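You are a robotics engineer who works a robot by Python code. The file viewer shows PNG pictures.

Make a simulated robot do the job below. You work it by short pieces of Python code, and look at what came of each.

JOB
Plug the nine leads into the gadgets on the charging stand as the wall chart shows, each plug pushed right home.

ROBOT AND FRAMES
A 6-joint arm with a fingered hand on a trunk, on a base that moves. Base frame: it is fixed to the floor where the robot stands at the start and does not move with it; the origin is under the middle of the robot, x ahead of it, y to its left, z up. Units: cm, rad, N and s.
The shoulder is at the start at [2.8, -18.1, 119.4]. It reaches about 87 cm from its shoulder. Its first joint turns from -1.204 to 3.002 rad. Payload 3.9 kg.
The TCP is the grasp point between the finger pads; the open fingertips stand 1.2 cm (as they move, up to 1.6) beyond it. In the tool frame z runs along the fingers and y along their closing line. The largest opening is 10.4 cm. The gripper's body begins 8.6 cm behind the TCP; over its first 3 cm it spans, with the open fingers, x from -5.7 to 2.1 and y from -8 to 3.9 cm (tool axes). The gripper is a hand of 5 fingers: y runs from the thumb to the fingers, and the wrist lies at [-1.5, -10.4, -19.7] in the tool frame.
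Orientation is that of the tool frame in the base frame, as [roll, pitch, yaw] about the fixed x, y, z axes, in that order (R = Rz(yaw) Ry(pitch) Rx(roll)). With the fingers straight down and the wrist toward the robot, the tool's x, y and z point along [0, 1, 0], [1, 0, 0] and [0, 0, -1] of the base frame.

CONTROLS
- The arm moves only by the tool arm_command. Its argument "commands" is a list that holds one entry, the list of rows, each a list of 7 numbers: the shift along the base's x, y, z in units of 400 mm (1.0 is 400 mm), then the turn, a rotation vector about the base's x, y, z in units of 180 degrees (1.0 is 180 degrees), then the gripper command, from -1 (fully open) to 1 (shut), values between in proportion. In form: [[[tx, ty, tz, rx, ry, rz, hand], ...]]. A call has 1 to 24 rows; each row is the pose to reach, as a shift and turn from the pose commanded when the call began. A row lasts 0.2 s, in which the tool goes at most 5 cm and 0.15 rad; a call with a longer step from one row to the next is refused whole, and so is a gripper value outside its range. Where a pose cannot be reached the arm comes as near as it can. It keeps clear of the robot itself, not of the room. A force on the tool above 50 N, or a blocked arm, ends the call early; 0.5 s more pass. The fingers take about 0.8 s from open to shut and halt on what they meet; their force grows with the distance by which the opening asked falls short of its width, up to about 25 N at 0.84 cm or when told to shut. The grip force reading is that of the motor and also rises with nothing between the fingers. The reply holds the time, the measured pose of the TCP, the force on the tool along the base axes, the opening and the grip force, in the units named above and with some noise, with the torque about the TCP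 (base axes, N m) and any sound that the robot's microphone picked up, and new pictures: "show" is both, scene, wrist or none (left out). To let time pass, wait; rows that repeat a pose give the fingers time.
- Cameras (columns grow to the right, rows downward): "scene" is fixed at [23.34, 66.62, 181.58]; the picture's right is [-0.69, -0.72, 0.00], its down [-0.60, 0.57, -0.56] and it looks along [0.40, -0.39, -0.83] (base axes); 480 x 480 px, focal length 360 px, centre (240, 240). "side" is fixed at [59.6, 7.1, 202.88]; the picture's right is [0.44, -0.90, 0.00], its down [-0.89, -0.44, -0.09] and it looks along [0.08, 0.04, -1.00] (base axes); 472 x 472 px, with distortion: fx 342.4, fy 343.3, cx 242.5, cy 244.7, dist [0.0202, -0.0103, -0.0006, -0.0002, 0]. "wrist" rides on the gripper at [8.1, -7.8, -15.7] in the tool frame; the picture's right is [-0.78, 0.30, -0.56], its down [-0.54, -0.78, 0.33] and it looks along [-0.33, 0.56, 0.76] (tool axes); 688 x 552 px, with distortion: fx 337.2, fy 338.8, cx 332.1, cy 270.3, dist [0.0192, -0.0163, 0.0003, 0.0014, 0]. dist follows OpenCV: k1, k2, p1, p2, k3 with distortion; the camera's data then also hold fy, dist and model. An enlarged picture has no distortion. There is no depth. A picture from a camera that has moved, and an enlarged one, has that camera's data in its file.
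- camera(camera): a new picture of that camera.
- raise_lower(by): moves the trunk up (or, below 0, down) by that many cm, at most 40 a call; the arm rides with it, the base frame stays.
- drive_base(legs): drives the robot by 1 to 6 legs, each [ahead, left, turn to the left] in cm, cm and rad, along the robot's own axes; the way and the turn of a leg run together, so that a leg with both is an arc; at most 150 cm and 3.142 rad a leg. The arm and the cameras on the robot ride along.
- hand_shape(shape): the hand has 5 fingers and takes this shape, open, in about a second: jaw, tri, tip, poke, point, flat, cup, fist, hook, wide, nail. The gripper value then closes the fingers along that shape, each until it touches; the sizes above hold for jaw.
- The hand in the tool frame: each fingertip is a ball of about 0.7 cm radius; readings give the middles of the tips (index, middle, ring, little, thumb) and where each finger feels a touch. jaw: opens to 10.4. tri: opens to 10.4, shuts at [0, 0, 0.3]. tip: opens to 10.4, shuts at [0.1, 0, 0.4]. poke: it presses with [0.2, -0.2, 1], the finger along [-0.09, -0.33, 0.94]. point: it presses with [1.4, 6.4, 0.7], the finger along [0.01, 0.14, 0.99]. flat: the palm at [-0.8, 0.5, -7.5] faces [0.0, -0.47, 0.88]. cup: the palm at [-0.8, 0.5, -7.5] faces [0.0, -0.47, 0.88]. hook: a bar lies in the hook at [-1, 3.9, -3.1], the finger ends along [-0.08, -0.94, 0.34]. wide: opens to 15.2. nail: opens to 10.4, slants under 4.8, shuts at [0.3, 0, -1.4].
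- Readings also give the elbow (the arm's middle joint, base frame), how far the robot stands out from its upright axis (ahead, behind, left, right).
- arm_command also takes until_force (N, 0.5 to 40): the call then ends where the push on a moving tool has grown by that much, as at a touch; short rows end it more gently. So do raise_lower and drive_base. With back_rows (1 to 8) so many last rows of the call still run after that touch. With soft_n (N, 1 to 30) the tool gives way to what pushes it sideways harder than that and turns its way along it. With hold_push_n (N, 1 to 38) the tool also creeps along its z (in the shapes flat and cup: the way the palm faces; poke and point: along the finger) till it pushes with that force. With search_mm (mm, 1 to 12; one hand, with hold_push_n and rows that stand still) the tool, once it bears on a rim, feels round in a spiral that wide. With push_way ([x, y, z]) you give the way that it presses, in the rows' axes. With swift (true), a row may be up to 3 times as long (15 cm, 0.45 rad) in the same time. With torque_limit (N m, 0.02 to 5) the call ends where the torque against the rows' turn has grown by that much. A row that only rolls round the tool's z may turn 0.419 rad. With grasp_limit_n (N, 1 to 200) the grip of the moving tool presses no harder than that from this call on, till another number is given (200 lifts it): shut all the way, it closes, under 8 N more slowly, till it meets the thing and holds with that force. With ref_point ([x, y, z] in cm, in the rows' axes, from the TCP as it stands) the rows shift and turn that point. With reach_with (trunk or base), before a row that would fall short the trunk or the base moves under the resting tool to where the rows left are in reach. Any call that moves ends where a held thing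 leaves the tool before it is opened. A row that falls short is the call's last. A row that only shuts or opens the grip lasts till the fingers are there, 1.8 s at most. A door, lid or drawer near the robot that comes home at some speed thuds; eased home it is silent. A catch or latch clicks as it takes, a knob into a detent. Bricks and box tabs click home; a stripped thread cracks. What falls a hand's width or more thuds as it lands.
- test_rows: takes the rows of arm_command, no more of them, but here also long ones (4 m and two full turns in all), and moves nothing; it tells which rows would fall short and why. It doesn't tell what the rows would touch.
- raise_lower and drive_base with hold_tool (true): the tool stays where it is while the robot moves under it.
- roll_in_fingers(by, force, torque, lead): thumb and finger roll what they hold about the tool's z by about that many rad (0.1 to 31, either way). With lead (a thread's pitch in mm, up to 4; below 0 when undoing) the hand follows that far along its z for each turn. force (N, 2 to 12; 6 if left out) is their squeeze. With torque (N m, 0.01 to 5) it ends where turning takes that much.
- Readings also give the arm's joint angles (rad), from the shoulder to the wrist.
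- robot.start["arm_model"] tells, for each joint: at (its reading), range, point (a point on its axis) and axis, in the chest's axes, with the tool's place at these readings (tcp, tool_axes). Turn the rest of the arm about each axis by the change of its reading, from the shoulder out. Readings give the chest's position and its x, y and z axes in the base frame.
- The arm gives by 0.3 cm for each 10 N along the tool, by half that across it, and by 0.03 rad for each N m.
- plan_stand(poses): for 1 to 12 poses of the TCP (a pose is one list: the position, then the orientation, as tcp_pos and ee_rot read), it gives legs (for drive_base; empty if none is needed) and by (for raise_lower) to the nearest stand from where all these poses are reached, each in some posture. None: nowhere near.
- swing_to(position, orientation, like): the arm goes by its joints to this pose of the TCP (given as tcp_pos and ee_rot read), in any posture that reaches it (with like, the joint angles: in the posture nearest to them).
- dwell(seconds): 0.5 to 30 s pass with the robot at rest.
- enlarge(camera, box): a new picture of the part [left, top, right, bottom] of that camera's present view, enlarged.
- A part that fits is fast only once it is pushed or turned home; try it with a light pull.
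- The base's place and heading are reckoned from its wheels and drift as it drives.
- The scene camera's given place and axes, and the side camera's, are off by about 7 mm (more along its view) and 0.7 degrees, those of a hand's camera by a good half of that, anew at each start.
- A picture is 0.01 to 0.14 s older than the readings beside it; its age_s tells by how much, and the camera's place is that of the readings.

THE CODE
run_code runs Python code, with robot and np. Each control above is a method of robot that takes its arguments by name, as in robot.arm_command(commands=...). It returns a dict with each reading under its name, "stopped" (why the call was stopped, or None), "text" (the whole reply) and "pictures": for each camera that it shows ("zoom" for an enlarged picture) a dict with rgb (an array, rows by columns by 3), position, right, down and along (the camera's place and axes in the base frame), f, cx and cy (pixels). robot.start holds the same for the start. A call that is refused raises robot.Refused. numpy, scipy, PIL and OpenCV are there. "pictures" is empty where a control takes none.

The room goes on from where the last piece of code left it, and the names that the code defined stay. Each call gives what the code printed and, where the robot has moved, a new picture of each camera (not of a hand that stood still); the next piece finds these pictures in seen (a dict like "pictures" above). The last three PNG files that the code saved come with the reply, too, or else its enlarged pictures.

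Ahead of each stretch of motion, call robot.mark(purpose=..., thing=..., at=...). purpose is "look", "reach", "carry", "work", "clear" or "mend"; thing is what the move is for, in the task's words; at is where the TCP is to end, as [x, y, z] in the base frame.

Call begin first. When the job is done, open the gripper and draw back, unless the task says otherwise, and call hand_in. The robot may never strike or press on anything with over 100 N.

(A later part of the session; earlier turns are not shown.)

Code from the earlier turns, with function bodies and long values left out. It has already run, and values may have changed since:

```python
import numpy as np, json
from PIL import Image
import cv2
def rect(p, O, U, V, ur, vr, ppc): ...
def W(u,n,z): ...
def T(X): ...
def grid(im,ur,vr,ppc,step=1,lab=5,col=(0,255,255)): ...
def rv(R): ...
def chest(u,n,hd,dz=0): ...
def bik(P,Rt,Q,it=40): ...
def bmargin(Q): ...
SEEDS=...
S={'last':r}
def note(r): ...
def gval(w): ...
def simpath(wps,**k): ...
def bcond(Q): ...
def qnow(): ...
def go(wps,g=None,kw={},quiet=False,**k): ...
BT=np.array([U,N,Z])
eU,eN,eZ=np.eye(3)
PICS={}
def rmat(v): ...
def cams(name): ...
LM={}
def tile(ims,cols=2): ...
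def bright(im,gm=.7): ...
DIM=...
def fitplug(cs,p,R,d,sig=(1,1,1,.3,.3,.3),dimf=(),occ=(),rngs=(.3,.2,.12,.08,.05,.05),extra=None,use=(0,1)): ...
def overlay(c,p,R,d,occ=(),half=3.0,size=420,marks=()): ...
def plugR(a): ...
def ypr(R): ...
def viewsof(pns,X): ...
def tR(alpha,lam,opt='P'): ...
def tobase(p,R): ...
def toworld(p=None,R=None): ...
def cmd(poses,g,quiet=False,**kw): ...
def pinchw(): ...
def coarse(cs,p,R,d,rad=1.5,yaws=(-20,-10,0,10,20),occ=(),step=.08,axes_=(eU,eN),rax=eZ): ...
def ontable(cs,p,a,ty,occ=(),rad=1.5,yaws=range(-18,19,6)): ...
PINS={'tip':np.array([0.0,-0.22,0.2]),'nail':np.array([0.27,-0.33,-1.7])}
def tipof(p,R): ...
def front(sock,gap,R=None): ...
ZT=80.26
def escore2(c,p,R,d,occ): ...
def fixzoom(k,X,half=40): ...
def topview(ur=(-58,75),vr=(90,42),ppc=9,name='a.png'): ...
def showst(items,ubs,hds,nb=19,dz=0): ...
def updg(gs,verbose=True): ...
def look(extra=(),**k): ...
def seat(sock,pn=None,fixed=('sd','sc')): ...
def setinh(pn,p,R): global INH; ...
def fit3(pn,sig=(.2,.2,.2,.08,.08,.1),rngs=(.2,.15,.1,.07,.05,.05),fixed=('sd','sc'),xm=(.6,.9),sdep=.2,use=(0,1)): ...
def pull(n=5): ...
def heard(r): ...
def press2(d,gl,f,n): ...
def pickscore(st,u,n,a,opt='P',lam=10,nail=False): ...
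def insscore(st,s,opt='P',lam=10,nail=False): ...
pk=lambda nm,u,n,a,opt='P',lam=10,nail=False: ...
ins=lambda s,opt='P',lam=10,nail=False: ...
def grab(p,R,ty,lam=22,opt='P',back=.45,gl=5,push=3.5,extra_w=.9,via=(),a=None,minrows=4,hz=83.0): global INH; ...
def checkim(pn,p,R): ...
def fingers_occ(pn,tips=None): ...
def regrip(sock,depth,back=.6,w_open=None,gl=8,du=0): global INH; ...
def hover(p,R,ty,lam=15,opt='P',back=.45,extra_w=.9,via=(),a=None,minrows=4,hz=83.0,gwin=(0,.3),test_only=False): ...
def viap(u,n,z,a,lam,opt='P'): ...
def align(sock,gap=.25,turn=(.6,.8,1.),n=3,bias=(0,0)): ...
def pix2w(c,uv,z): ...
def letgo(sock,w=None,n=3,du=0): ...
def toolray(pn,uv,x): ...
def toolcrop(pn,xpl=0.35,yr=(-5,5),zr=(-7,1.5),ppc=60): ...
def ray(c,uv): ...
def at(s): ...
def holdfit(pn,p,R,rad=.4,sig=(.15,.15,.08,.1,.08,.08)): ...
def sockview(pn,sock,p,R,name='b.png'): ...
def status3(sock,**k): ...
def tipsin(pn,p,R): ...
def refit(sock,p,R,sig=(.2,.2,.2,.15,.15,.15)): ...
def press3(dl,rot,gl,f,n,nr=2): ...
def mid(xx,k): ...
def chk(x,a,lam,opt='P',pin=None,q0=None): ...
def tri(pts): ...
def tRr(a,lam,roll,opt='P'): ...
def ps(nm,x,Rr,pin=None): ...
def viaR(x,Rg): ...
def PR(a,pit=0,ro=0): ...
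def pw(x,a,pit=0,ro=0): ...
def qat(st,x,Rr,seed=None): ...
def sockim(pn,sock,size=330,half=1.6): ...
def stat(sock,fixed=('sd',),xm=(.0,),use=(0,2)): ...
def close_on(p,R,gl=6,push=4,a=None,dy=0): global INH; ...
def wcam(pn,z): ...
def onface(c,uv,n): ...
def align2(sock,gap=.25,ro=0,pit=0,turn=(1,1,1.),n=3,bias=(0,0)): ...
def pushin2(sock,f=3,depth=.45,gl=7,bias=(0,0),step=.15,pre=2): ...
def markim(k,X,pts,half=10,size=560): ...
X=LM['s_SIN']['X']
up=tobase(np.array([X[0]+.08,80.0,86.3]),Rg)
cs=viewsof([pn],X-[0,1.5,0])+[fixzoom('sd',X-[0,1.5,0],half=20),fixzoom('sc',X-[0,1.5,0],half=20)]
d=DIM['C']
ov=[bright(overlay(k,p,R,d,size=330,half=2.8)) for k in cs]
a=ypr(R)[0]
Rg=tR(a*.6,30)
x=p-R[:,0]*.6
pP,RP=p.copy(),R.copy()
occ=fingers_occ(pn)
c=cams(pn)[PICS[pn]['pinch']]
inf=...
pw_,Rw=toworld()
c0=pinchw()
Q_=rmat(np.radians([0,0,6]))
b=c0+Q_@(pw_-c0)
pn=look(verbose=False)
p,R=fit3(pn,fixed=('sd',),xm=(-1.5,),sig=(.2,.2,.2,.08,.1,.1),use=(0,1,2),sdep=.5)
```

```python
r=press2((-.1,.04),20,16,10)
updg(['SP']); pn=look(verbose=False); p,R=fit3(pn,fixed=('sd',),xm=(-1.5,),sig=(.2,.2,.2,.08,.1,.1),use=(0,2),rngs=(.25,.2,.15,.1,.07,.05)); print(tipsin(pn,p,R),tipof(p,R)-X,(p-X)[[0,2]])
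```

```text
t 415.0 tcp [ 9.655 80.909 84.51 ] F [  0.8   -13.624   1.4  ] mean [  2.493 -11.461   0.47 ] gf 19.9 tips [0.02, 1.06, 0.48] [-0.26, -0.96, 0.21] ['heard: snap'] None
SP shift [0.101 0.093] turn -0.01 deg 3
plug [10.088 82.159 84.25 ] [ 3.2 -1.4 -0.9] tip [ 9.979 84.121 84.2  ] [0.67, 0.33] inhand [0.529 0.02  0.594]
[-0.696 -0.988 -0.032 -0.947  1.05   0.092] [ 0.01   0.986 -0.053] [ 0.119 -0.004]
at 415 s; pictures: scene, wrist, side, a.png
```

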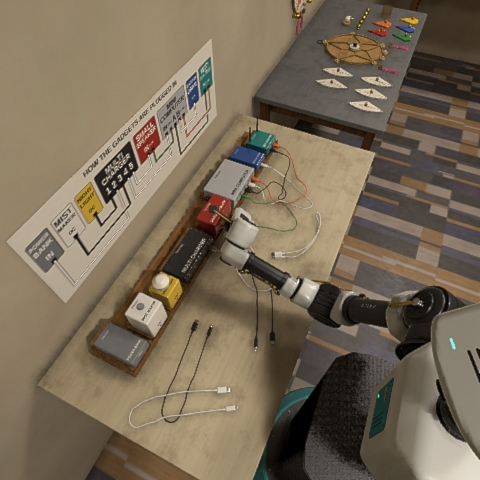

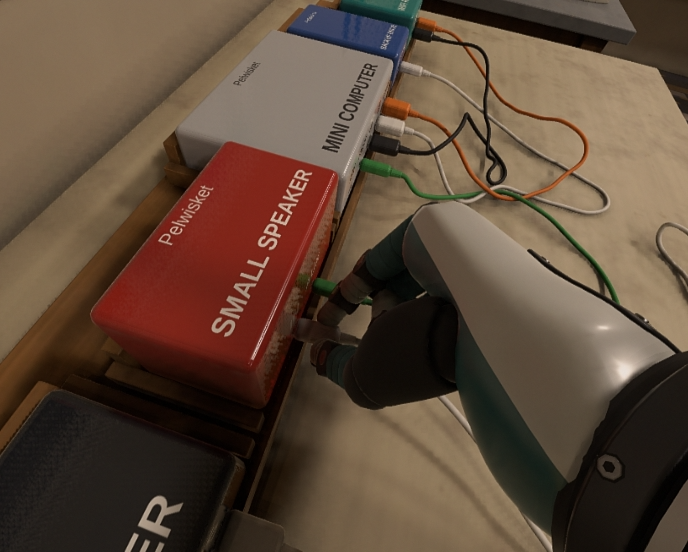

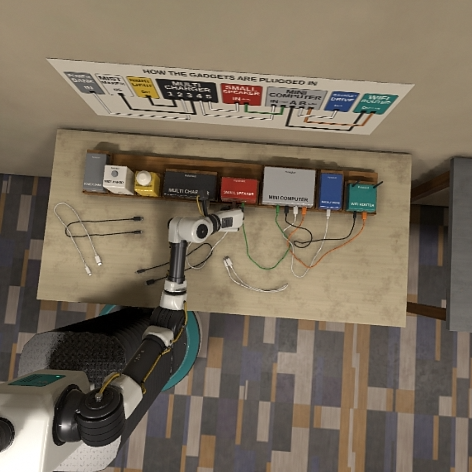

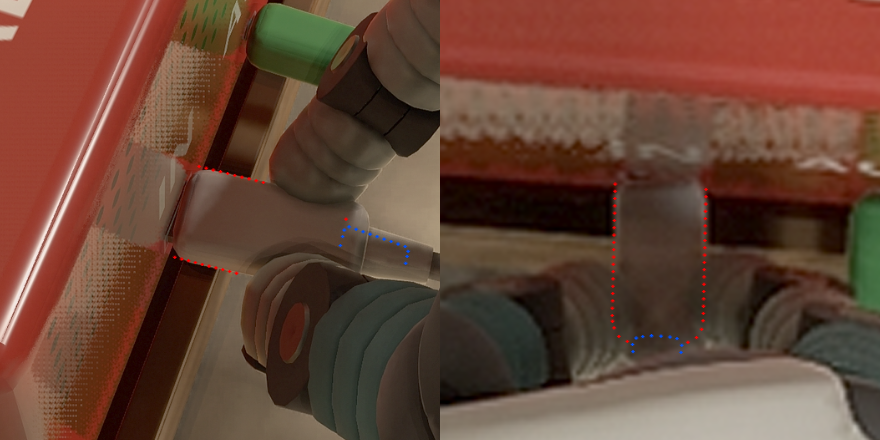

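```python
r=pull(); print(T(r['tcp_pos']),T(r['ft_force']))
r=letgo('SIN',w=1.8); print(T(r['ft_force']),r['gripper_width'])
updg(['SP','CH'])
m,im=topview(ur=(-40,40),vr=(86,42),ppc=16,name='a.png')
z=fixzoom('sc',[-6,62,81],half=45); Image.fromarray(cv2.resize(bright(z['rgb']),(800,800),interpolation=cv2.INTER_CUBIC)).save('b.png')
```

```text
t 416.3 tcp [ 9.44  80.166 84.33 ] F [-0.168  2.32  -1.3  ] w 0.72 gf 9.6 q [ 0.513  0.269  1.389 -0.398 -1.36   1.71 ] stop None
    ['mean force: [-3.62, -1.09, 0.28]', 'touch: [[0.09, 0.72, 0.42], -, -, -, [0.29, -0.59, 0.33]]', "joints allow a turn about the tool's z of: [1.571, -4.189]"]
[ 9.44  80.166 84.33 ] [-0.168  2.32  -1.3  ]
centre by [0.206 0.    0.   ]
[-0.17   0.389  0.3  ] 1.65
SP shift [ 0.096 -0.096] turn 0.08 deg 3
CH shift [-0.009  0.004] turn -0.61 deg 4
at 417 s; pictures: scene, wrist, side, a.png, b.png
```

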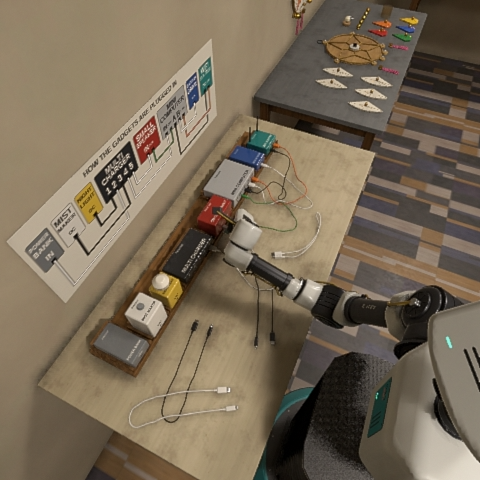

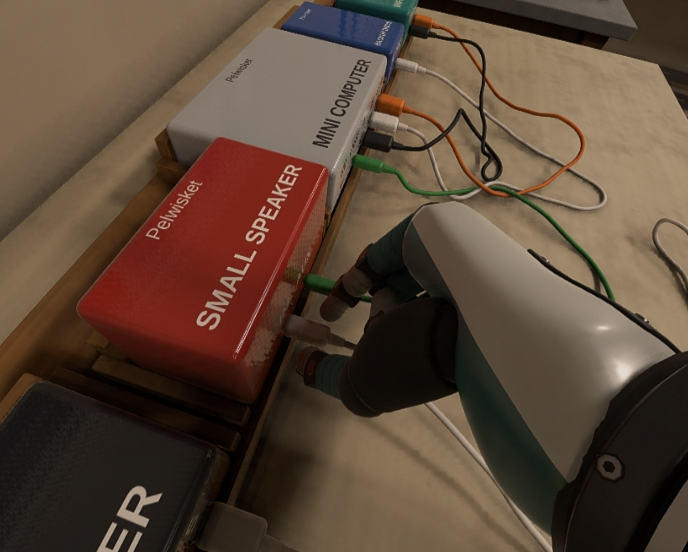

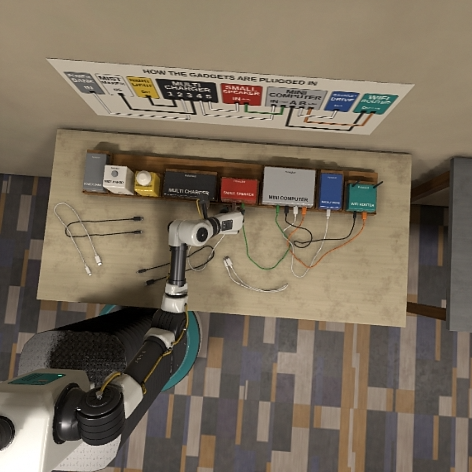

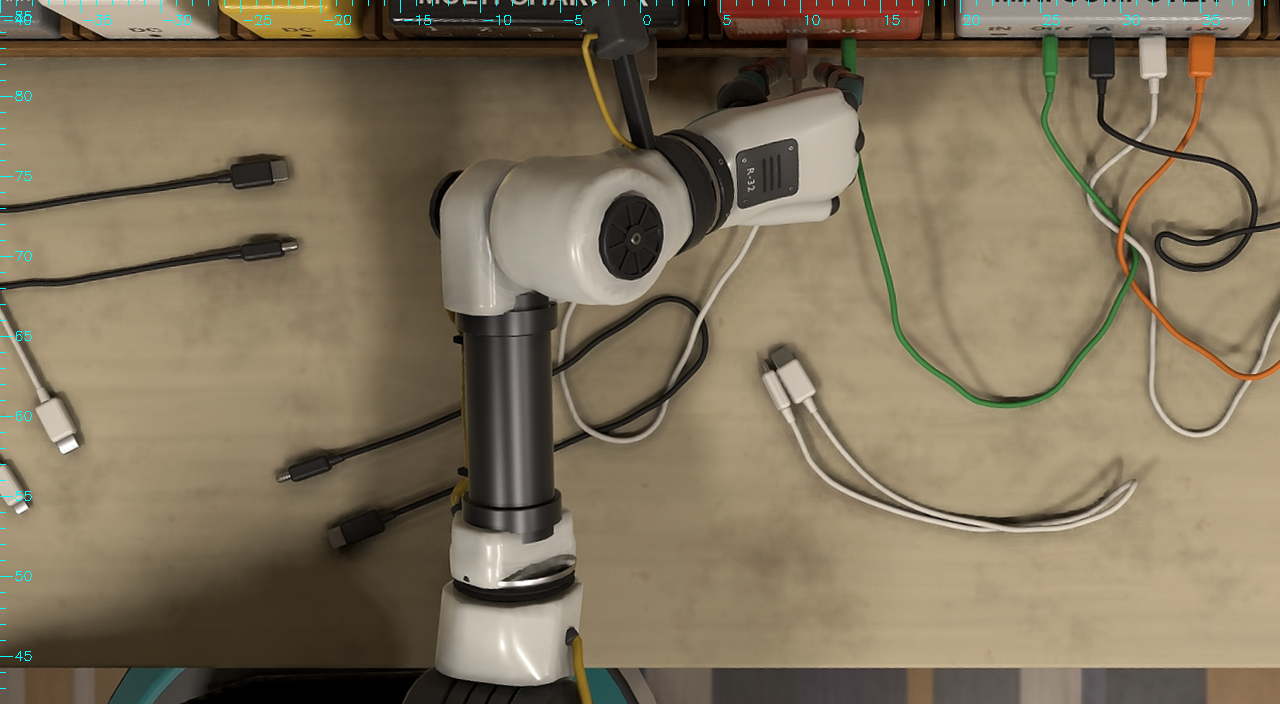

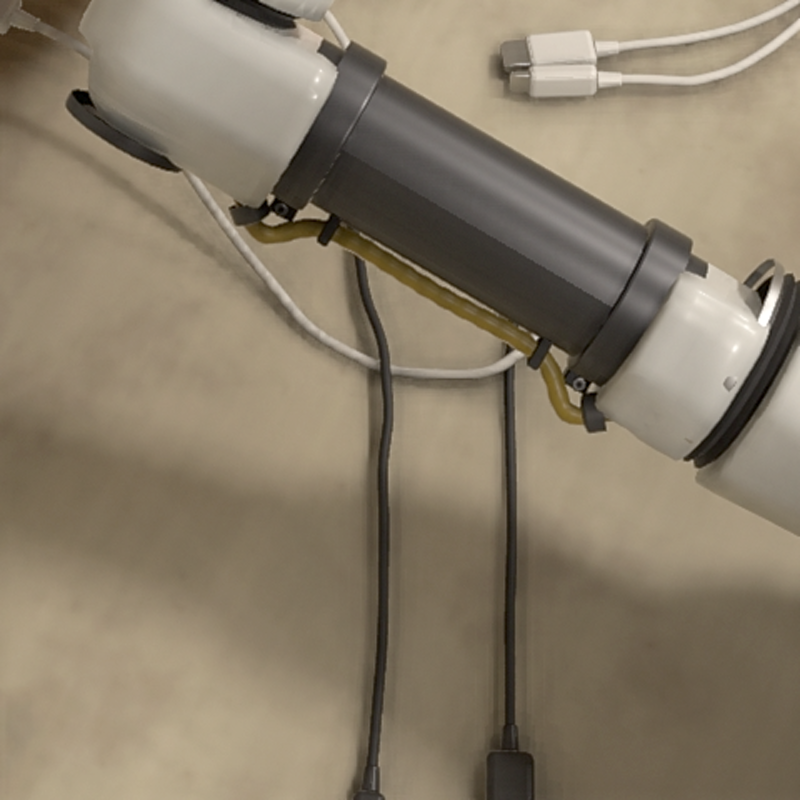

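```python
z=fixzoom('sd',[0,63,81],half=22); im=grid(rect(z,[0,0,ZT+.3],eU,eN,(-7,8),(70,56),60),(-7,8),(70,56),60)
Image.fromarray(bright(im)).save('a.png')
```

```text
at 417 s; pictures: a.png
```

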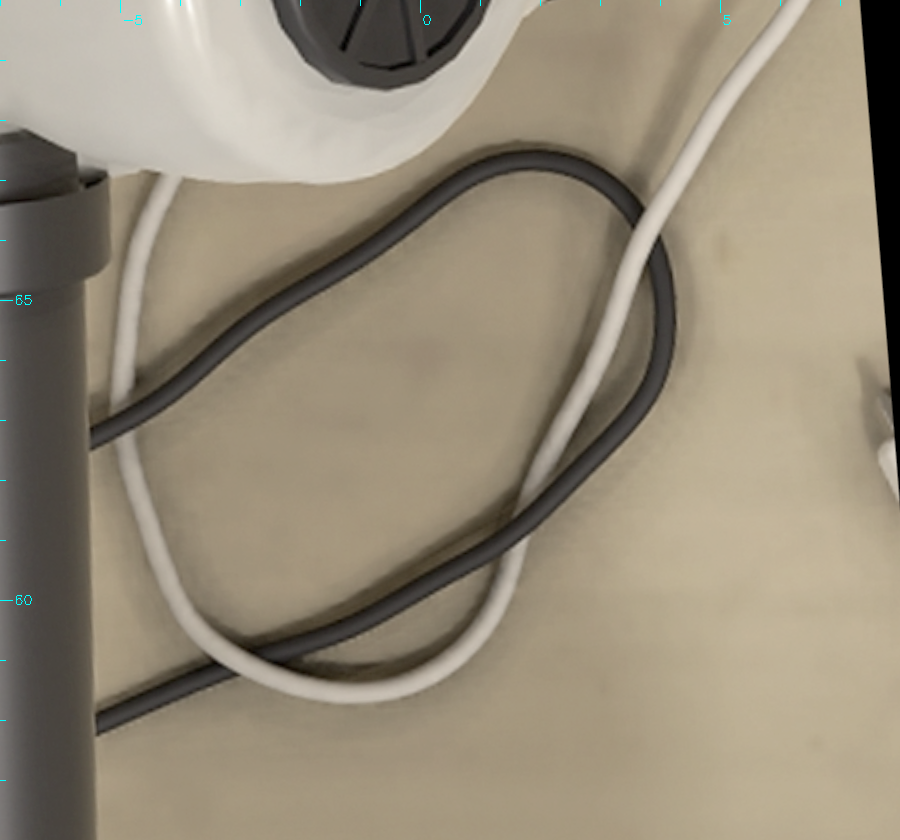

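```python
st=(-33.45,20.3,2.2)
def qatp(st,x,Rr,pin,seed):
    C,RC=chest(st[0],st[1],np.radians(st[2]),st[3] if len(st)>3 else 0); p=np.array(x,float)-Rr@pin
    Q,e=bik((RC.T@(BT.T@p-C))[None],(RC.T@BT.T@Rr)[None],np.array([seed]),50); return Q[0],e[0]
pts=[(7,69.5),(2.5,65),(5,58),(12,50.5),(22,47.5),(31,46.5)]
for lam,ro in ((15,0),(0,0),(15,-15),(30,0)):
  for a in (-20,0,30,60,90):
    q=qnow(); out=[]
    for x in pts:
        q,e=qatp(st,[x[0],x[1],81],tRr(a,lam,ro),PINS['tip'],q); out.append('%5.2f/%5.2f%s'%(bmargin(q[None])[0],bcond(q)[0],'!' if e>3e-3 else ' '))
    print(lam,ro,a,' '.join(out),q.round(2))
```

```text
15 0 -20  0.19/-0.45   0.12/-0.46   0.05/-0.35   0.08/-0.13   0.32/-0.02!  0.38/-0.06! [-0.66  1.21  0.    2.01  0.61 -1.51  2.62]
15 0 0  0.34/-0.42   0.28/-0.40   0.23/-0.29   0.23/-0.06!  0.22/-0.07!  0.28/-0.10! [-0.43  1.    0.    2.24  0.81 -1.68  2.04]
15 0 30  0.59/-0.35   0.48/-0.31   0.29/-0.16   0.28/-0.16!  0.00/ 0.02!  0.00/ 0.01! [-1.03  1.45  0.    1.02 -0.83  0.09  3.  ]
15 0 60  0.65/-0.29   0.44/-0.23   0.32/ 0.05!  0.04/ 0.01!  0.09/ 0.01!  0.23/ 0.00! [-0.93  1.35  0.    1.1   0.25  0.39  1.75]
15 0 90  0.78/-0.27   0.53/-0.19   0.28/ 0.01!  0.00/-0.01!  0.00/ 0.03!  0.00/-0.03! [-0.77  1.62  0.    0.77  2.86 -1.1  -1.29]
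0 0 -20  0.05/-0.40   0.00/-0.47!  0.00/-0.38!  0.00/-0.17!  0.23/ 0.09!  0.39/ 0.09! [-0.77  1.66  0.    1.87  1.04 -1.29  2.56]
0 0 0  0.19/-0.43   0.10/-0.45   0.03/-0.33   0.12/-0.10   0.05/-0.12!  0.08/ 0.18! [-1.07  1.82  0.    1.96  0.89 -0.96  2.59]
0 0 30  0.40/-0.40   0.32/-0.37   0.29/-0.25   0.20/ 0.06!  0.13/ 0.03!  0.47/ 0.01! [-0.64  1.43  0.    2.05  0.86 -1.07  1.6 ]
0 0 60  0.63/-0.34   0.48/-0.29   0.29/-0.12   0.04/-0.01!  0.00/ 0.02!  0.01/ 0.02! [-0.96  1.45  0.    0.99 -1.01  0.16  2.99]
0 0 90  0.68/-0.29   0.46/-0.23   0.32/ 0.05!  0.17/-0.12!  0.00/ 0.02!  0.00/-0.00! [-0.89  1.72  0.    0.98  2.86 -0.67 -1.46]
15 -15 -20  0.27/-0.43   0.21/-0.49   0.17/-0.47   0.10/-0.31   0.23/-0.06   0.36/-0.10! [-0.58  1.09  0.    1.88  0.18 -1.64  2.5 ]
15 -15 0  0.48/-0.45   0.43/-0.46   0.41/-0.40   0.35/-0.22   0.11/ 0.08!  0.07/ 0.09! [-1.08  1.54  0.    1.97  0.15 -1.17  2.87]
15 -15 30  0.69/-0.40   0.52/-0.38   0.35/-0.27   0.14/ 0.02!  0.35/-0.12!  0.00/ 0.17! [-1.15  1.84  0.    1.91 -0.77 -1.37  3.  ]
15 -15 60  0.62/-0.30   0.44/-0.25   0.37/-0.03!  0.00/ 0.04!  0.09/-0.02!  0.04/-0.04! [-0.92  1.44  0.    1.79 -1.37 -0.98  2.96]
15 -15 90  0.71/-0.20   0.52/-0.13   0.39/-0.02!  0.08/-0.02!  0.30/ 0.05!  0.26/ 0.02! [-0.89  1.35  0.    1.13  0.58  0.79  1.03]
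30 0 -20  0.39/-0.45   0.35/-0.45   0.31/-0.36   0.29/-0.16   0.00/ 0.02!  0.39/-0.13! [-0.56  0.93  0.    2.12  0.4  -1.5   2.5 ]
30 0 0  0.57/-0.41   0.53/-0.39   0.35/-0.28   0.00/ 0.11!  0.00/ 0.03!  0.00/ 0.02! [-1.15  1.49  0.    1.93 -0.05 -0.32  3.  ]
30 0 30  0.61/-0.32   0.43/-0.28   0.32/-0.04   0.29/-0.09!  0.00/ 0.14!  0.00/ 0.16! [-1.15  1.83  0.    1.77 -1.02 -1.1   3.  ]
30 0 60  0.68/-0.25   0.49/-0.17   0.28/ 0.01!  0.09/ 0.01!  0.28/ 0.05!  0.33/ 0.04! [-0.82  1.44  0.    1.73  1.46  0.44  0.67]
30 0 90  0.94/-0.25   0.66/-0.19   0.00/ 0.00!  0.00/ 0.02!  0.00/-0.07!  0.28/-0.07  [-0.28  1.37  0.    0.68  2.58 -1.27 -1.04]
at 417 s; pictures: none, as the robot has not moved
```

```python
ims=[]
for X_,h in (([9.3,61.5,81],10),([23,54,81],22)):
    for k in ('sd','sc'): ims.append(cv2.resize(bright(fixzoom(k,X_,half=h)['rgb']),(600,600),interpolation=cv2.INTER_CUBIC))
Image.fromarray(tile(ims,2)).save('a.png')
fx=[fixzoom('sd',[9.3,62,81],half=15),fixzoom('sc',[9.3,62,81],half=15)]
pA,RA,d,inf=ontable(fx,[9.8,62.2],30,'A',(),rad=.6); print(pA,ypr(RA),inf['inl'])
pC,RC_,d,inf=fitplug(fx,np.array([8.6,61.7,ZT+.63]),PR(28,0,90),DIM['C'],sig=(.3,.3,.1,.1,.05,.15),rngs=(.2,.15,.1,.08,.05)); print(pC,ypr(RC_),inf['inl'],(pC-pA)@RA)
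```

```text
[ 9.753 62.166 80.763] [30.5 -0.1 -0.1] [0.63, 0.42]
[ 8.504 61.625 80.984] [ 26.8   0.5 104.8] [0.73, 0.81] [0.168 1.35  0.222]
at 417 s; pictures: a.png
```

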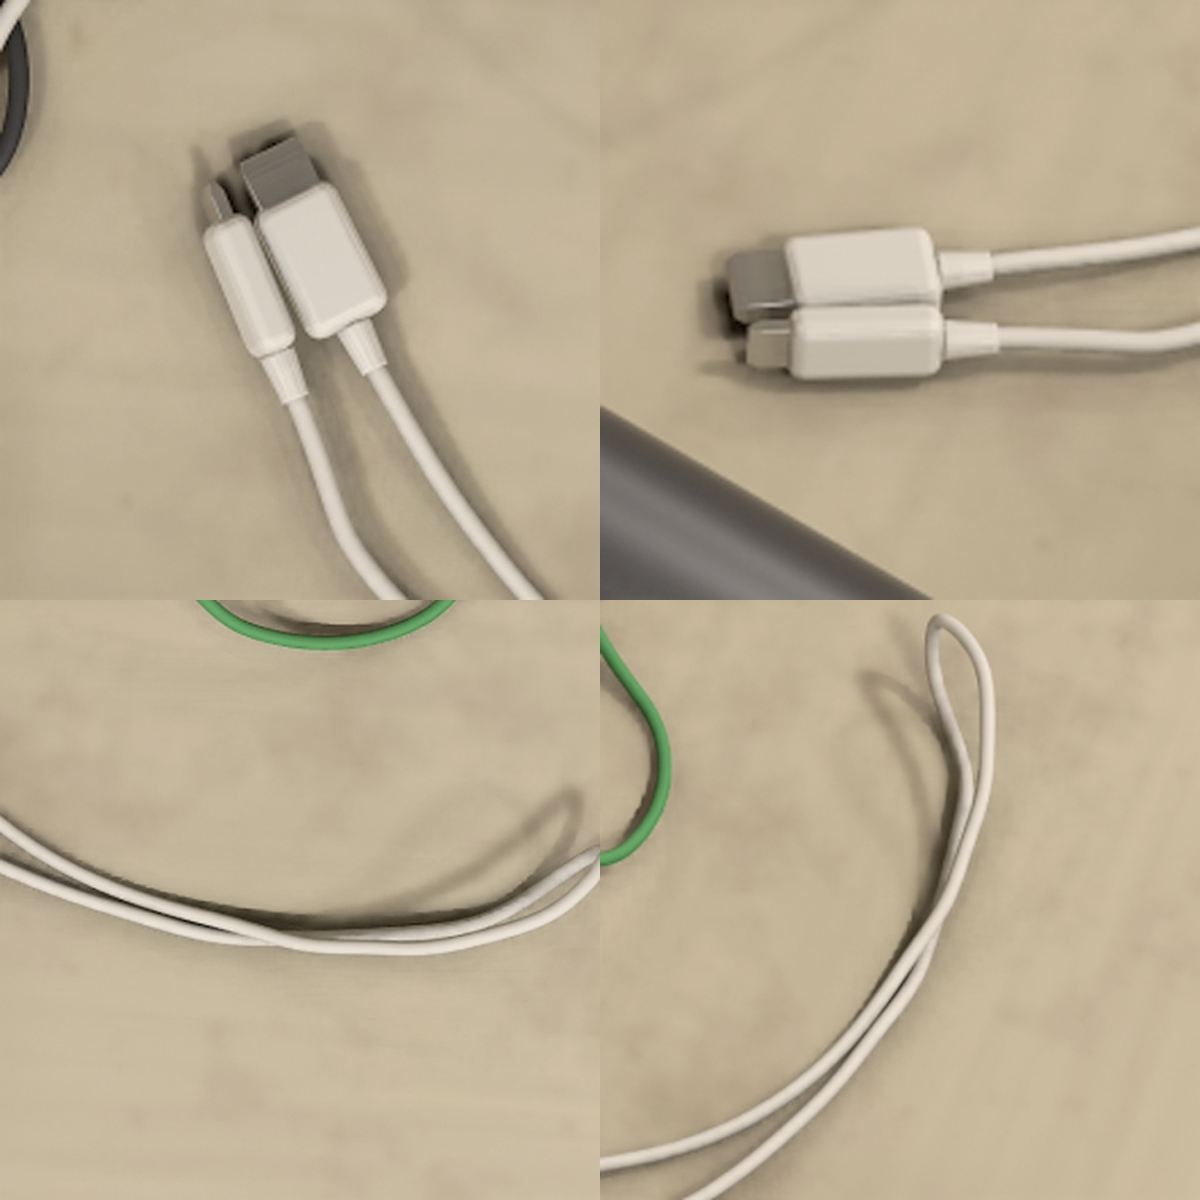

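```python
def posescore(stands,p,R):
    chs=[chest(*s) for s in stands]; C=np.array([c[0] for c in chs]); RC=np.array([c[1] for c in chs])
    pb=BT.T@p; Rb=BT.T@R; Pl=np.einsum('nji,nj->ni',RC,pb-C); Rl=RC.transpose(0,2,1)@Rb; sc_=np.full(len(stands),-1.)
    for seed in SEEDS[[0,1,2]]:
        Q,e=bik(Pl,Rl,np.tile(seed,(len(stands),1)),30)
        body=Q[:,1]+.10+.4*np.clip(Q[:,0]-.25,-.4,.35)
        s=np.minimum(np.minimum(np.minimum(bmargin(Q),-bcond(Q)*1.3),(Q[:,3]-.45)*.7),body*2); s=np.where((e<3e-3)&(Q[:,5]<0)&(Q[:,1]<1.6),s,-1); sc_=np.maximum(sc_,s)
    return sc_
tp=PINS['tip']
it=[ps('ap',[3,65,81],tRr(10,15,-10),tp),ps('m',[9,54,81],tRr(10,15,-10),tp),ps('e',[32,50,81],tRr(10,15,-10),tp),pk('B2D',5,57,75,'P',20,True),pk('B2A',17,54,75,'P',20,True),ins('C3','P',20,True),ins('C4','P',20,True),ins('PIN','P',20,True)]
for nb in (14,9,4): showst(it,list(range(-32,1,4)),[-15,-10,-5,0,5,10,20],nb=nb)
```

```text
ub -32 .. 0 nb 14 dz 0
    ap        m         e         B2D       B2A       >C3       >C4       >PIN     
-15 ......... ......... 999982... 994...... 888885... ......... ......... .........
-10 ......... 2........ 8889960.. 8882..... 6667762.. ......... ......... .........
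 -5 2........ 60....... 5566784.. 6776..... 2234554.. 0........ 10....... .....010.
  0 50....... 93....... ..135680. 35653.... ....2432. 31....... 330...... ...123331
  5 94....... 781...... ....1466. ..3440... ......32. 541...... 5540..... ..2345554
 10 873...... 565...... ......452 ...233... .......21 7652..... 77641.... .24567776
 20 55551.... .244..... .......24 .....21.. ........0 5555530.. 55555520. 456776655
ub -32 .. 0 nb 9 dz 0
    ap        m         e         B2D       B2A       >C3       >C4       >PIN     
-15 ......... 0........ 999983... 995...... 999994... ......... ......... .........
-10 1........ 3........ 9999961.. 9993..... 8899992.. ......... ......... .........
 -5 40....... 71....... 8889994.. 99971.... 66777870. ......... ......... .........
  0 73....... 950...... 55678892. 77885.... 33456664. ......... ......... .........
  5 973...... 983...... ..235686. 356772... ....24551 ......... ......... .........
 10 9962..... 7771..... ....04673 ..35660.. ......344 00....... 00....... .....0000
 20 766652... .4443.... .......34 .....441. ........2 55431.... 554431... ..0345554
ub -32 .. 0 nb 4 dz 0
    ap        m         e         B2D       B2A       >C3       >C4       >PIN     
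-15 ......... 1........ 999983... 9961..... 8999950.. ......... ......... .........
-10 2........ 50....... 9999972.. 9994..... 8999993.. ......... ......... .........
 -5 630...... 83....... 99999960. 99983.... 78999971. ......... ......... .........
  0 8630..... 972...... 88999994. 999971... 66788896. ......... ......... .........
  5 98630.... 9961..... 566789982 788995... 334567884 ......... ......... .........
 10 998630... 88840.... 002456776 3567883.. ....24677 ......... ......... .........
 20 88777631. 465552... ......254 ....46760 .......15 ......... ......... .........
at 417 s; pictures: none, as the robot has not moved
```

```python
pw_,Rw=toworld(); Rg=tR(28,20); xa=pA+RA@np.array([0,-.85,0]); xa[2]=84.0
wps=[tobase(pw_+[0,-.6,1.6],Rw),viap(10,75.5,87.3,5,27),viap(10.3,67,86,20,22),viaR(xa,Rg)]
Q=simpath(wps); print(bcond(Q).max())
robot.mark(purpose='reach',thing='white lead, plugs lying against each other',at=list(viaR([xa[0],xa[1],81.9],Rg)[0]))
r=go(wps,gval(.1),gwin=(.3,.8)); print(r['fingertips'])
pn=look(extra=[pA]); occ=fingers_occ(pn); cs=viewsof([pn],pA)
pA,RA,d,inf=fitplug(cs,pA-[0,0,.07],RA,DIM['A'],sig=(.3,.3,.03,.04,.03,.1),occ=occ,rngs=(.15,.1,.08,.05)); print(pA,ypr(RA),inf['inl'])
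pC,RC_,d,inf=fitplug(cs,pC-[0,0,.1],PR(27,0,92),DIM['C'],sig=(.3,.3,.03,.1,.04,.1),occ=occ,rngs=(.15,.1,.08,.05)); print(pC,ypr(RC_),inf['inl'],(pC-pA)@RA)
Image.fromarray(tile([overlay(cs[0],pA,RA,DIM['A'],occ,size=480),overlay(cs[0],pC,RC_,DIM['C'],occ,size=480)]+seat('SIN',fixed=('sd',)),3)).save('a.png')
```

```text
rows 6 err 0.0000 margin 0.40 min|j6| 1.21 maxstep 0.22 end [-0.367  1.076  2.118  0.235 -1.206  1.892]
-0.08298995593446297
t 420.0 tcp [10.184 61.916 84.24 ] F [-0.988  0.493  0.1  ] w 0.02 gf 9.5 q [-0.393  1.098  2.145  0.22  -1.211  1.929] stop None
    ["joints allow a turn about the tool's z of: [0.873, 0.0]"]
[[0.04, 0.49, 0.42], [-0.84, -0.38, -5.62], [-2.51, -0.58, -6.35], [-3.61, -0.67, -6.9], [-0.06, -0.41, 0.26]]
w134 n 17 jit [-0.01   0.093 -0.014  0.    -0.001  0.   ] tool [10.378 62.4   84.245]
[ 9.78  62.205 80.695] [31.  -0.4 -0.2] [0.64]
[ 8.51  61.635 80.946] [ 26.5  -0.4 106. ] [0.95] [0.165 1.381 0.257]
SIN gap 0.00 off [ 0.017 -0.014] [ 0.  -2.   0.3] [0.86]
at 420 s; pictures: scene, wrist, side, a.png
```

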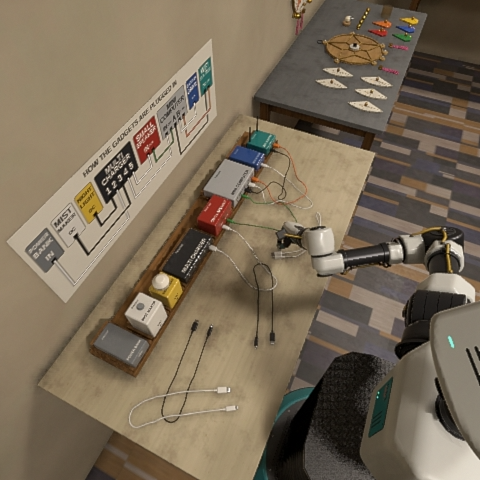

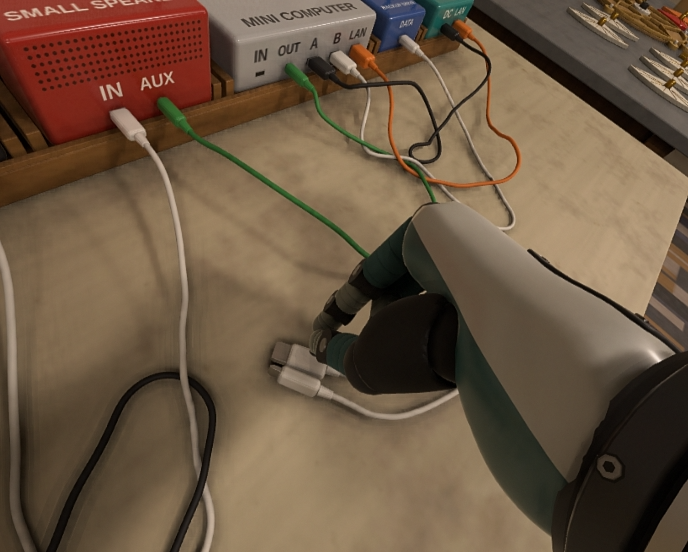

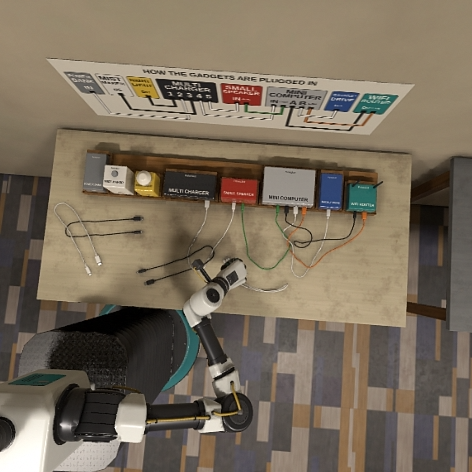

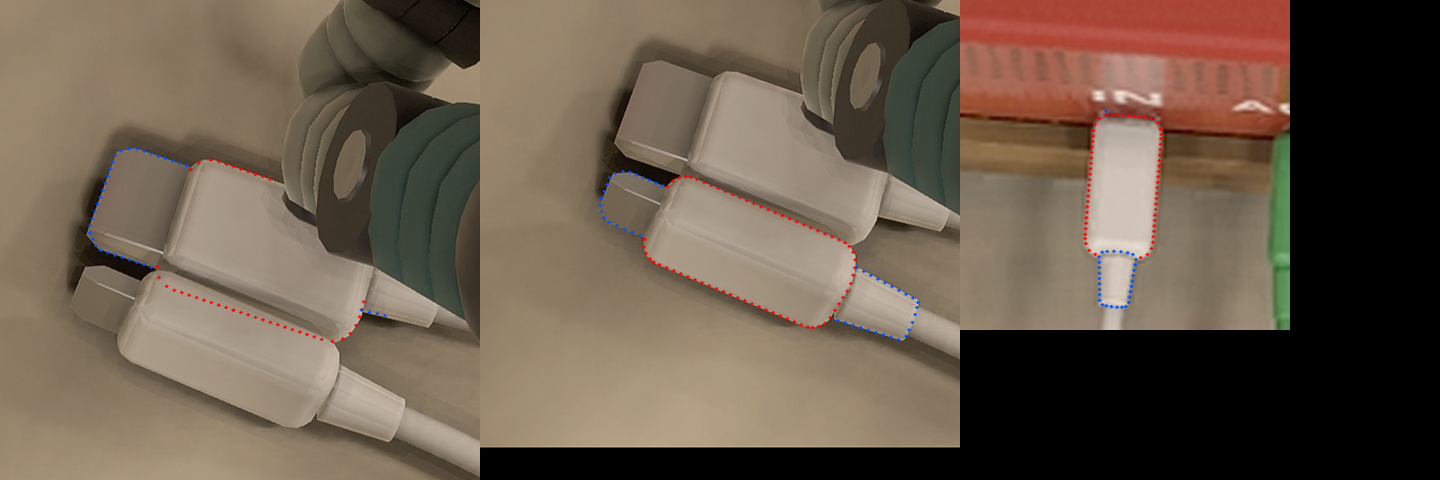

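```python
Rg=tRr(24,18,-14); x=pA+RA@np.array([0,-.42,0]); x[2]=ZT+.85+.72
p0=pinchw(); _,Rw=toworld()
poses=[]
for k,z in ((.35,83.7),(.7,83.2),(1,82.7),(1,82.35),(1,82.15),(1,82.0),(1,81.85),(1,81.7),(1,81.55)):
    Rk=rmat(rv(Rg@Rw.T)*k)@Rw; poses.append(viaR(np.r_[p0[:2]+(x[:2]-p0[:2])*k,z],Rk))
Q=simpath([poses[2],poses[-1],viaR([x[0]+3.8,x[1]+.6,81.8],Rg)]); print(bcond(Q).round(2))
r=cmd(poses,S['g'],until_force=2); print(pinchw(),x)
```

```text
rows 4 err 0.0000 margin 0.39 min|j6| 1.20 maxstep 0.28 end [-0.249  0.726  1.958 -0.207 -1.205  1.688]
[-0.08 -0.15 -0.24 -0.28 -0.25]
t 422.0 tcp [10.223 61.933 82.16 ] F [-0.332 -0.3    0.8  ] w 0.02 gf 9.3 q [-0.213  0.576  2.04  -0.295 -1.297  1.574] stop stopped in row 8: the force on the tool changed by as much as was asked; the commanded pose now lies on the row's line, as far along as the tool got
    ["joints allow a turn about the tool's z of: [1.047, -0.698]", "stopped in row 8: the force on the tool changed by as much as was asked; the commanded pose now lies on the row's line, as far along as the tool got"]
[10.36  62.45  81.988] [10.14  62.421 81.83 ]
at 422 s; pictures: scene, wrist, side
```

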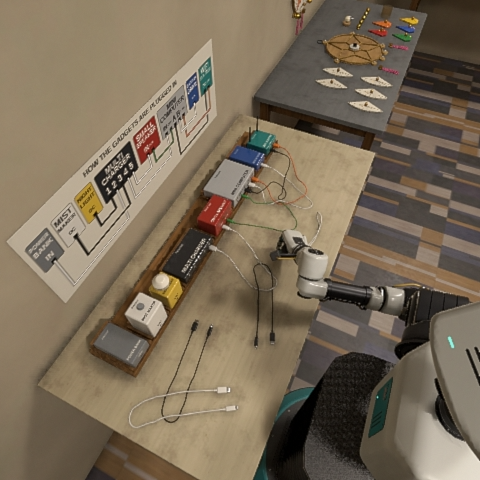

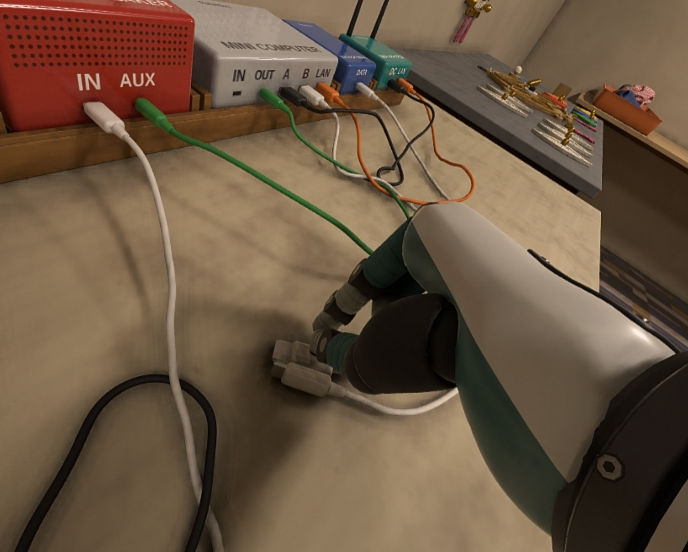

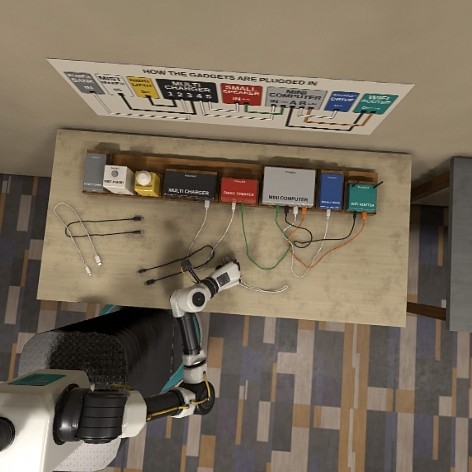

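```python
pw_,Rw=toworld(); dl=np.array([3.8,.6,0])
robot.mark(purpose='work',thing='white lead, big plug slid away from the small one',at=list(tobase(pw_+dl,Rw)[0]))
r=cmd([tobase(pw_+dl*k,Rw) for k in (0,.12,.35,.6,.85,1)],S['g'],hold_push_n=2,push_way=[0,0,-1])
pn=look(extra=[[9.3,62,80.7]]); c=viewsof([pn],[9.3,62,80.7])[0]
Image.fromarray(tile([cv2.resize(bright(c['rgb']),(688,548)),cv2.resize(bright(fixzoom('sc',[11,62,81],half=14)['rgb']),(548,548))],2)).save('a.png')
```

```text
t 423.6 tcp [14.006 62.495 81.99 ] F [ 0.15  -0.166 -0.9  ] w 0.02 gf 9.7 q [-0.253  0.742  1.972 -0.192 -1.222  1.693] stop None
    ["joints allow a turn about the tool's z of: [1.222, -0.524]"]
w135 n 20 jit [-0.073  0.031 -0.072 -0.    -0.    -0.   ] tool [14.339 63.022 81.966]
at 424 s; pictures: scene, wrist, side, a.png
```

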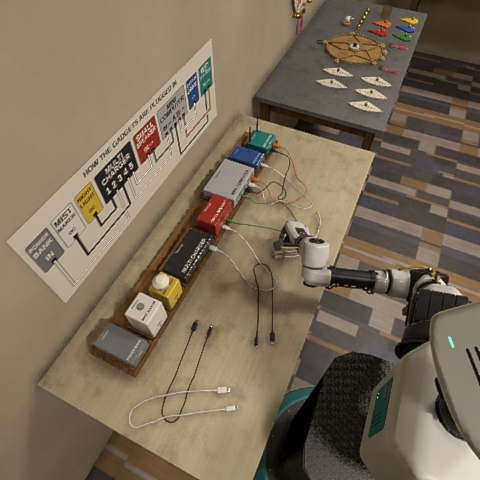

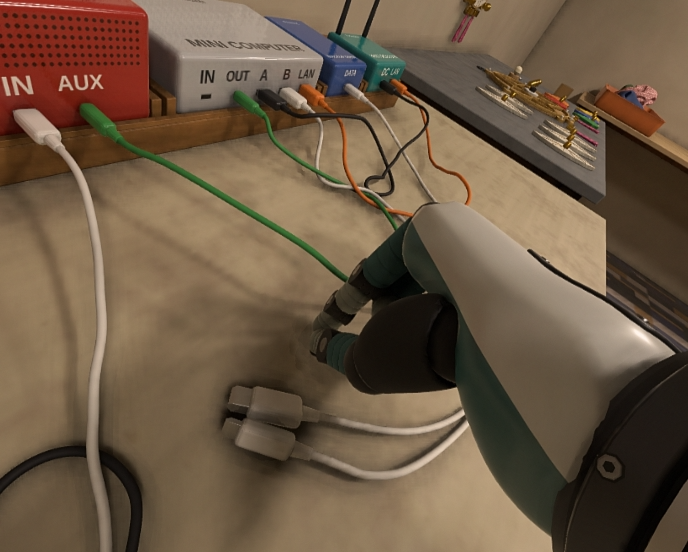

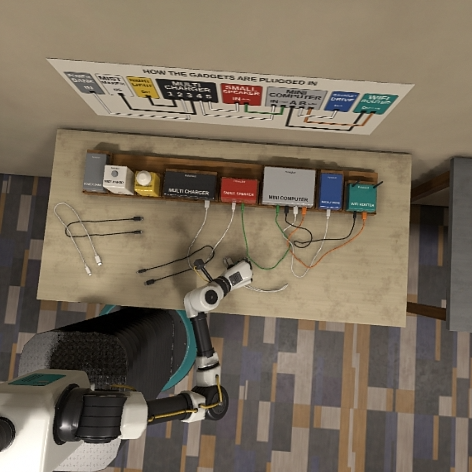

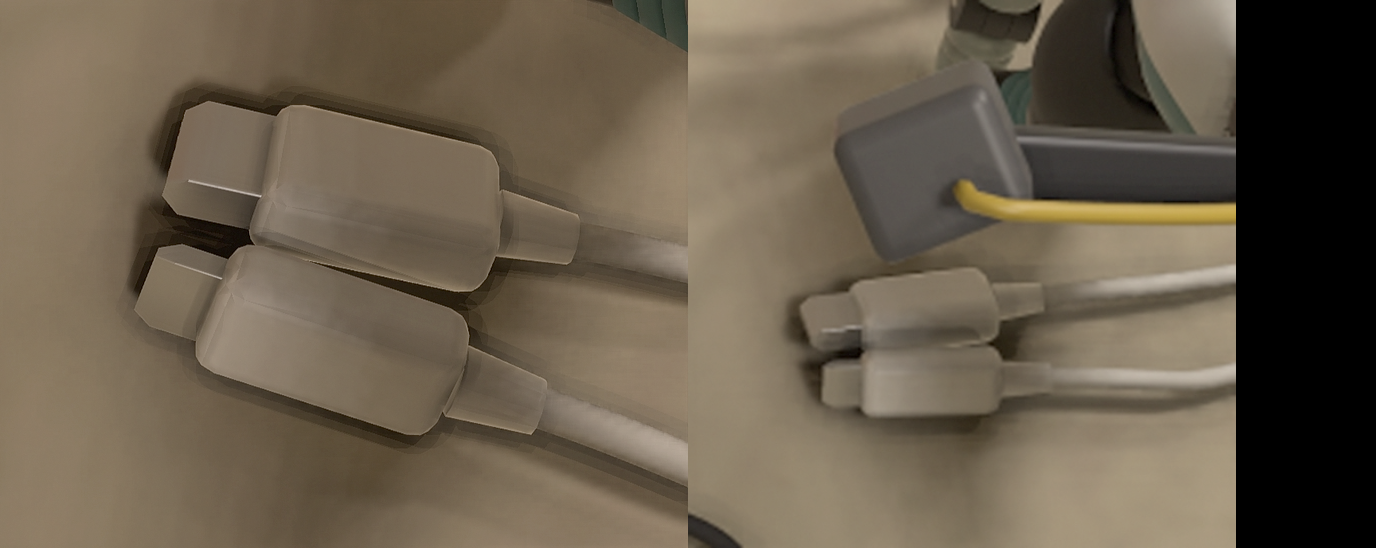

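```python
cs=[c,fixzoom('sc',pA,half=14)]; ims=[]
best=None
for ro in (0,12,24):
    p_,R_,d,inf=fitplug(cs,pA+[0,0,.012*ro],PR(36,0,ro),DIM['A'],sig=(.3,.3,.15,.2,.08,.15),rngs=(.25,.15,.1,.08,.05),use=(0,1,2)); e=escore2(c,p_,R_,d,()); print(p_,ypr(R_),inf['inl'],e)
    if best is None or e>best[0]: best=(e,p_,R_)
_,pA,RA=best
pC,RC_,d,inf=fitplug(cs,pC,RC_,DIM['C'],sig=(.3,.3,.1,.2,.08,.15),rngs=(.25,.15,.1,.08,.05),use=(0,1,2)); print(pC,ypr(RC_),inf['inl'],(pC-pA)@RA)
Image.fromarray(tile([overlay(c,pA,RA,DIM['A'],size=480),overlay(c,pC,RC_,DIM['C'],size=480),overlay(cs[1],pA,RA,DIM['A'],size=480)],3)).save('a.png')
```

```text
[ 9.904 62.297 80.976] [33.9  0.  16.6] [0.6, 0.46] 3.570012331008911
[ 9.91  62.308 81.02 ] [33.2  0.2 24.8] [0.86, 0.61] 4.594692230224609
[ 9.895 62.306 81.053] [33.2  0.3 25.5] [0.88, 0.65] 4.5786848068237305
[ 8.568 61.649 81.012] [ 26.6  -0.5 116.5] [0.95, 0.66] [ 0.182  1.343 -0.631]
at 424 s; pictures: a.png
```

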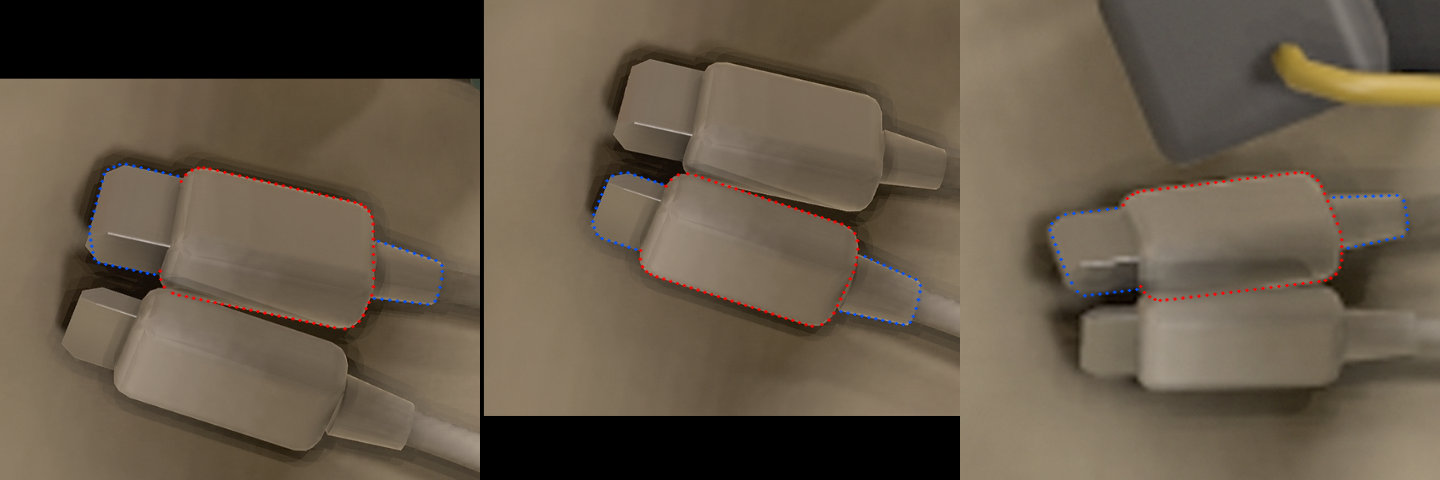

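```python
a=ypr(RA)[0]; Ra=plugR(a); Rg=tRr(a-3,20,-8)
x=pA+Ra@np.array([-2.2,-.4,0]); x[2]=ZT+.88+.14
p0=pinchw(); _,Rw=toworld()
robot.mark(purpose='mend',thing='white lead, big plug slid away from the small one',at=list(viaR(x,Rg)[0]))
wps=[viaR([p0[0]-.8,p0[1]-.6,82.9],rmat(rv(Rg@Rw.T)*.4)@Rw),viaR([x[0],x[1],82.8],Rg)]
Q=simpath(wps+[viaR(x,Rg),viaR(x+[4.3,.3,.2],Rg)]); print(bcond(Q).round(2))
r=go(wps,gval(1.1),minrows=4,quiet=True)
r=cmd([viaR([x[0],x[1],z],Rg) for z in (82.4,82.05,81.8,81.6,81.45,x[2],x[2])],S['g'],until_force=4); print(pinchw(),x)
pn=look(); c=cams(pn)[PICS[pn]['pinch']]; print(tipsin(pn,pA,Ra))
Image.fromarray(tile([cv2.resize(bright(c['rgb']),(688,548)),cv2.resize(bright(fixzoom('sc',[11,62,81],half=14)['rgb']),(548,548))],2)).save('a.png')
```

```text
rows 3 err 0.0156 margin 0.42 min|j6| 0.91 maxstep 0.41 end [-0.728  1.371  1.97  -0.049 -0.905  2.372]
[-0.24 -0.13 -0.11  0.02]
t 426.6 tcp [10.998 60.041 81.56 ] F [ 0.777  0.341 -0.5  ] w 1.31 gf 0.1 q [-0.464  0.937  2.094 -0.072 -1.121  1.878] stop None
    ["joints allow a turn about the tool's z of: [1.047, -0.175]"]
[11.234 60.614 81.363] [11.449 60.686 81.28 ]
w136 n 20 jit [-0.137  0.003 -0.026 -0.    -0.001 -0.001] tool [11.272 60.62  81.544]
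[-2.096 -1.436  0.508 -1.964  1.048  0.237]
at 427 s; pictures: scene, wrist, side, a.png
```

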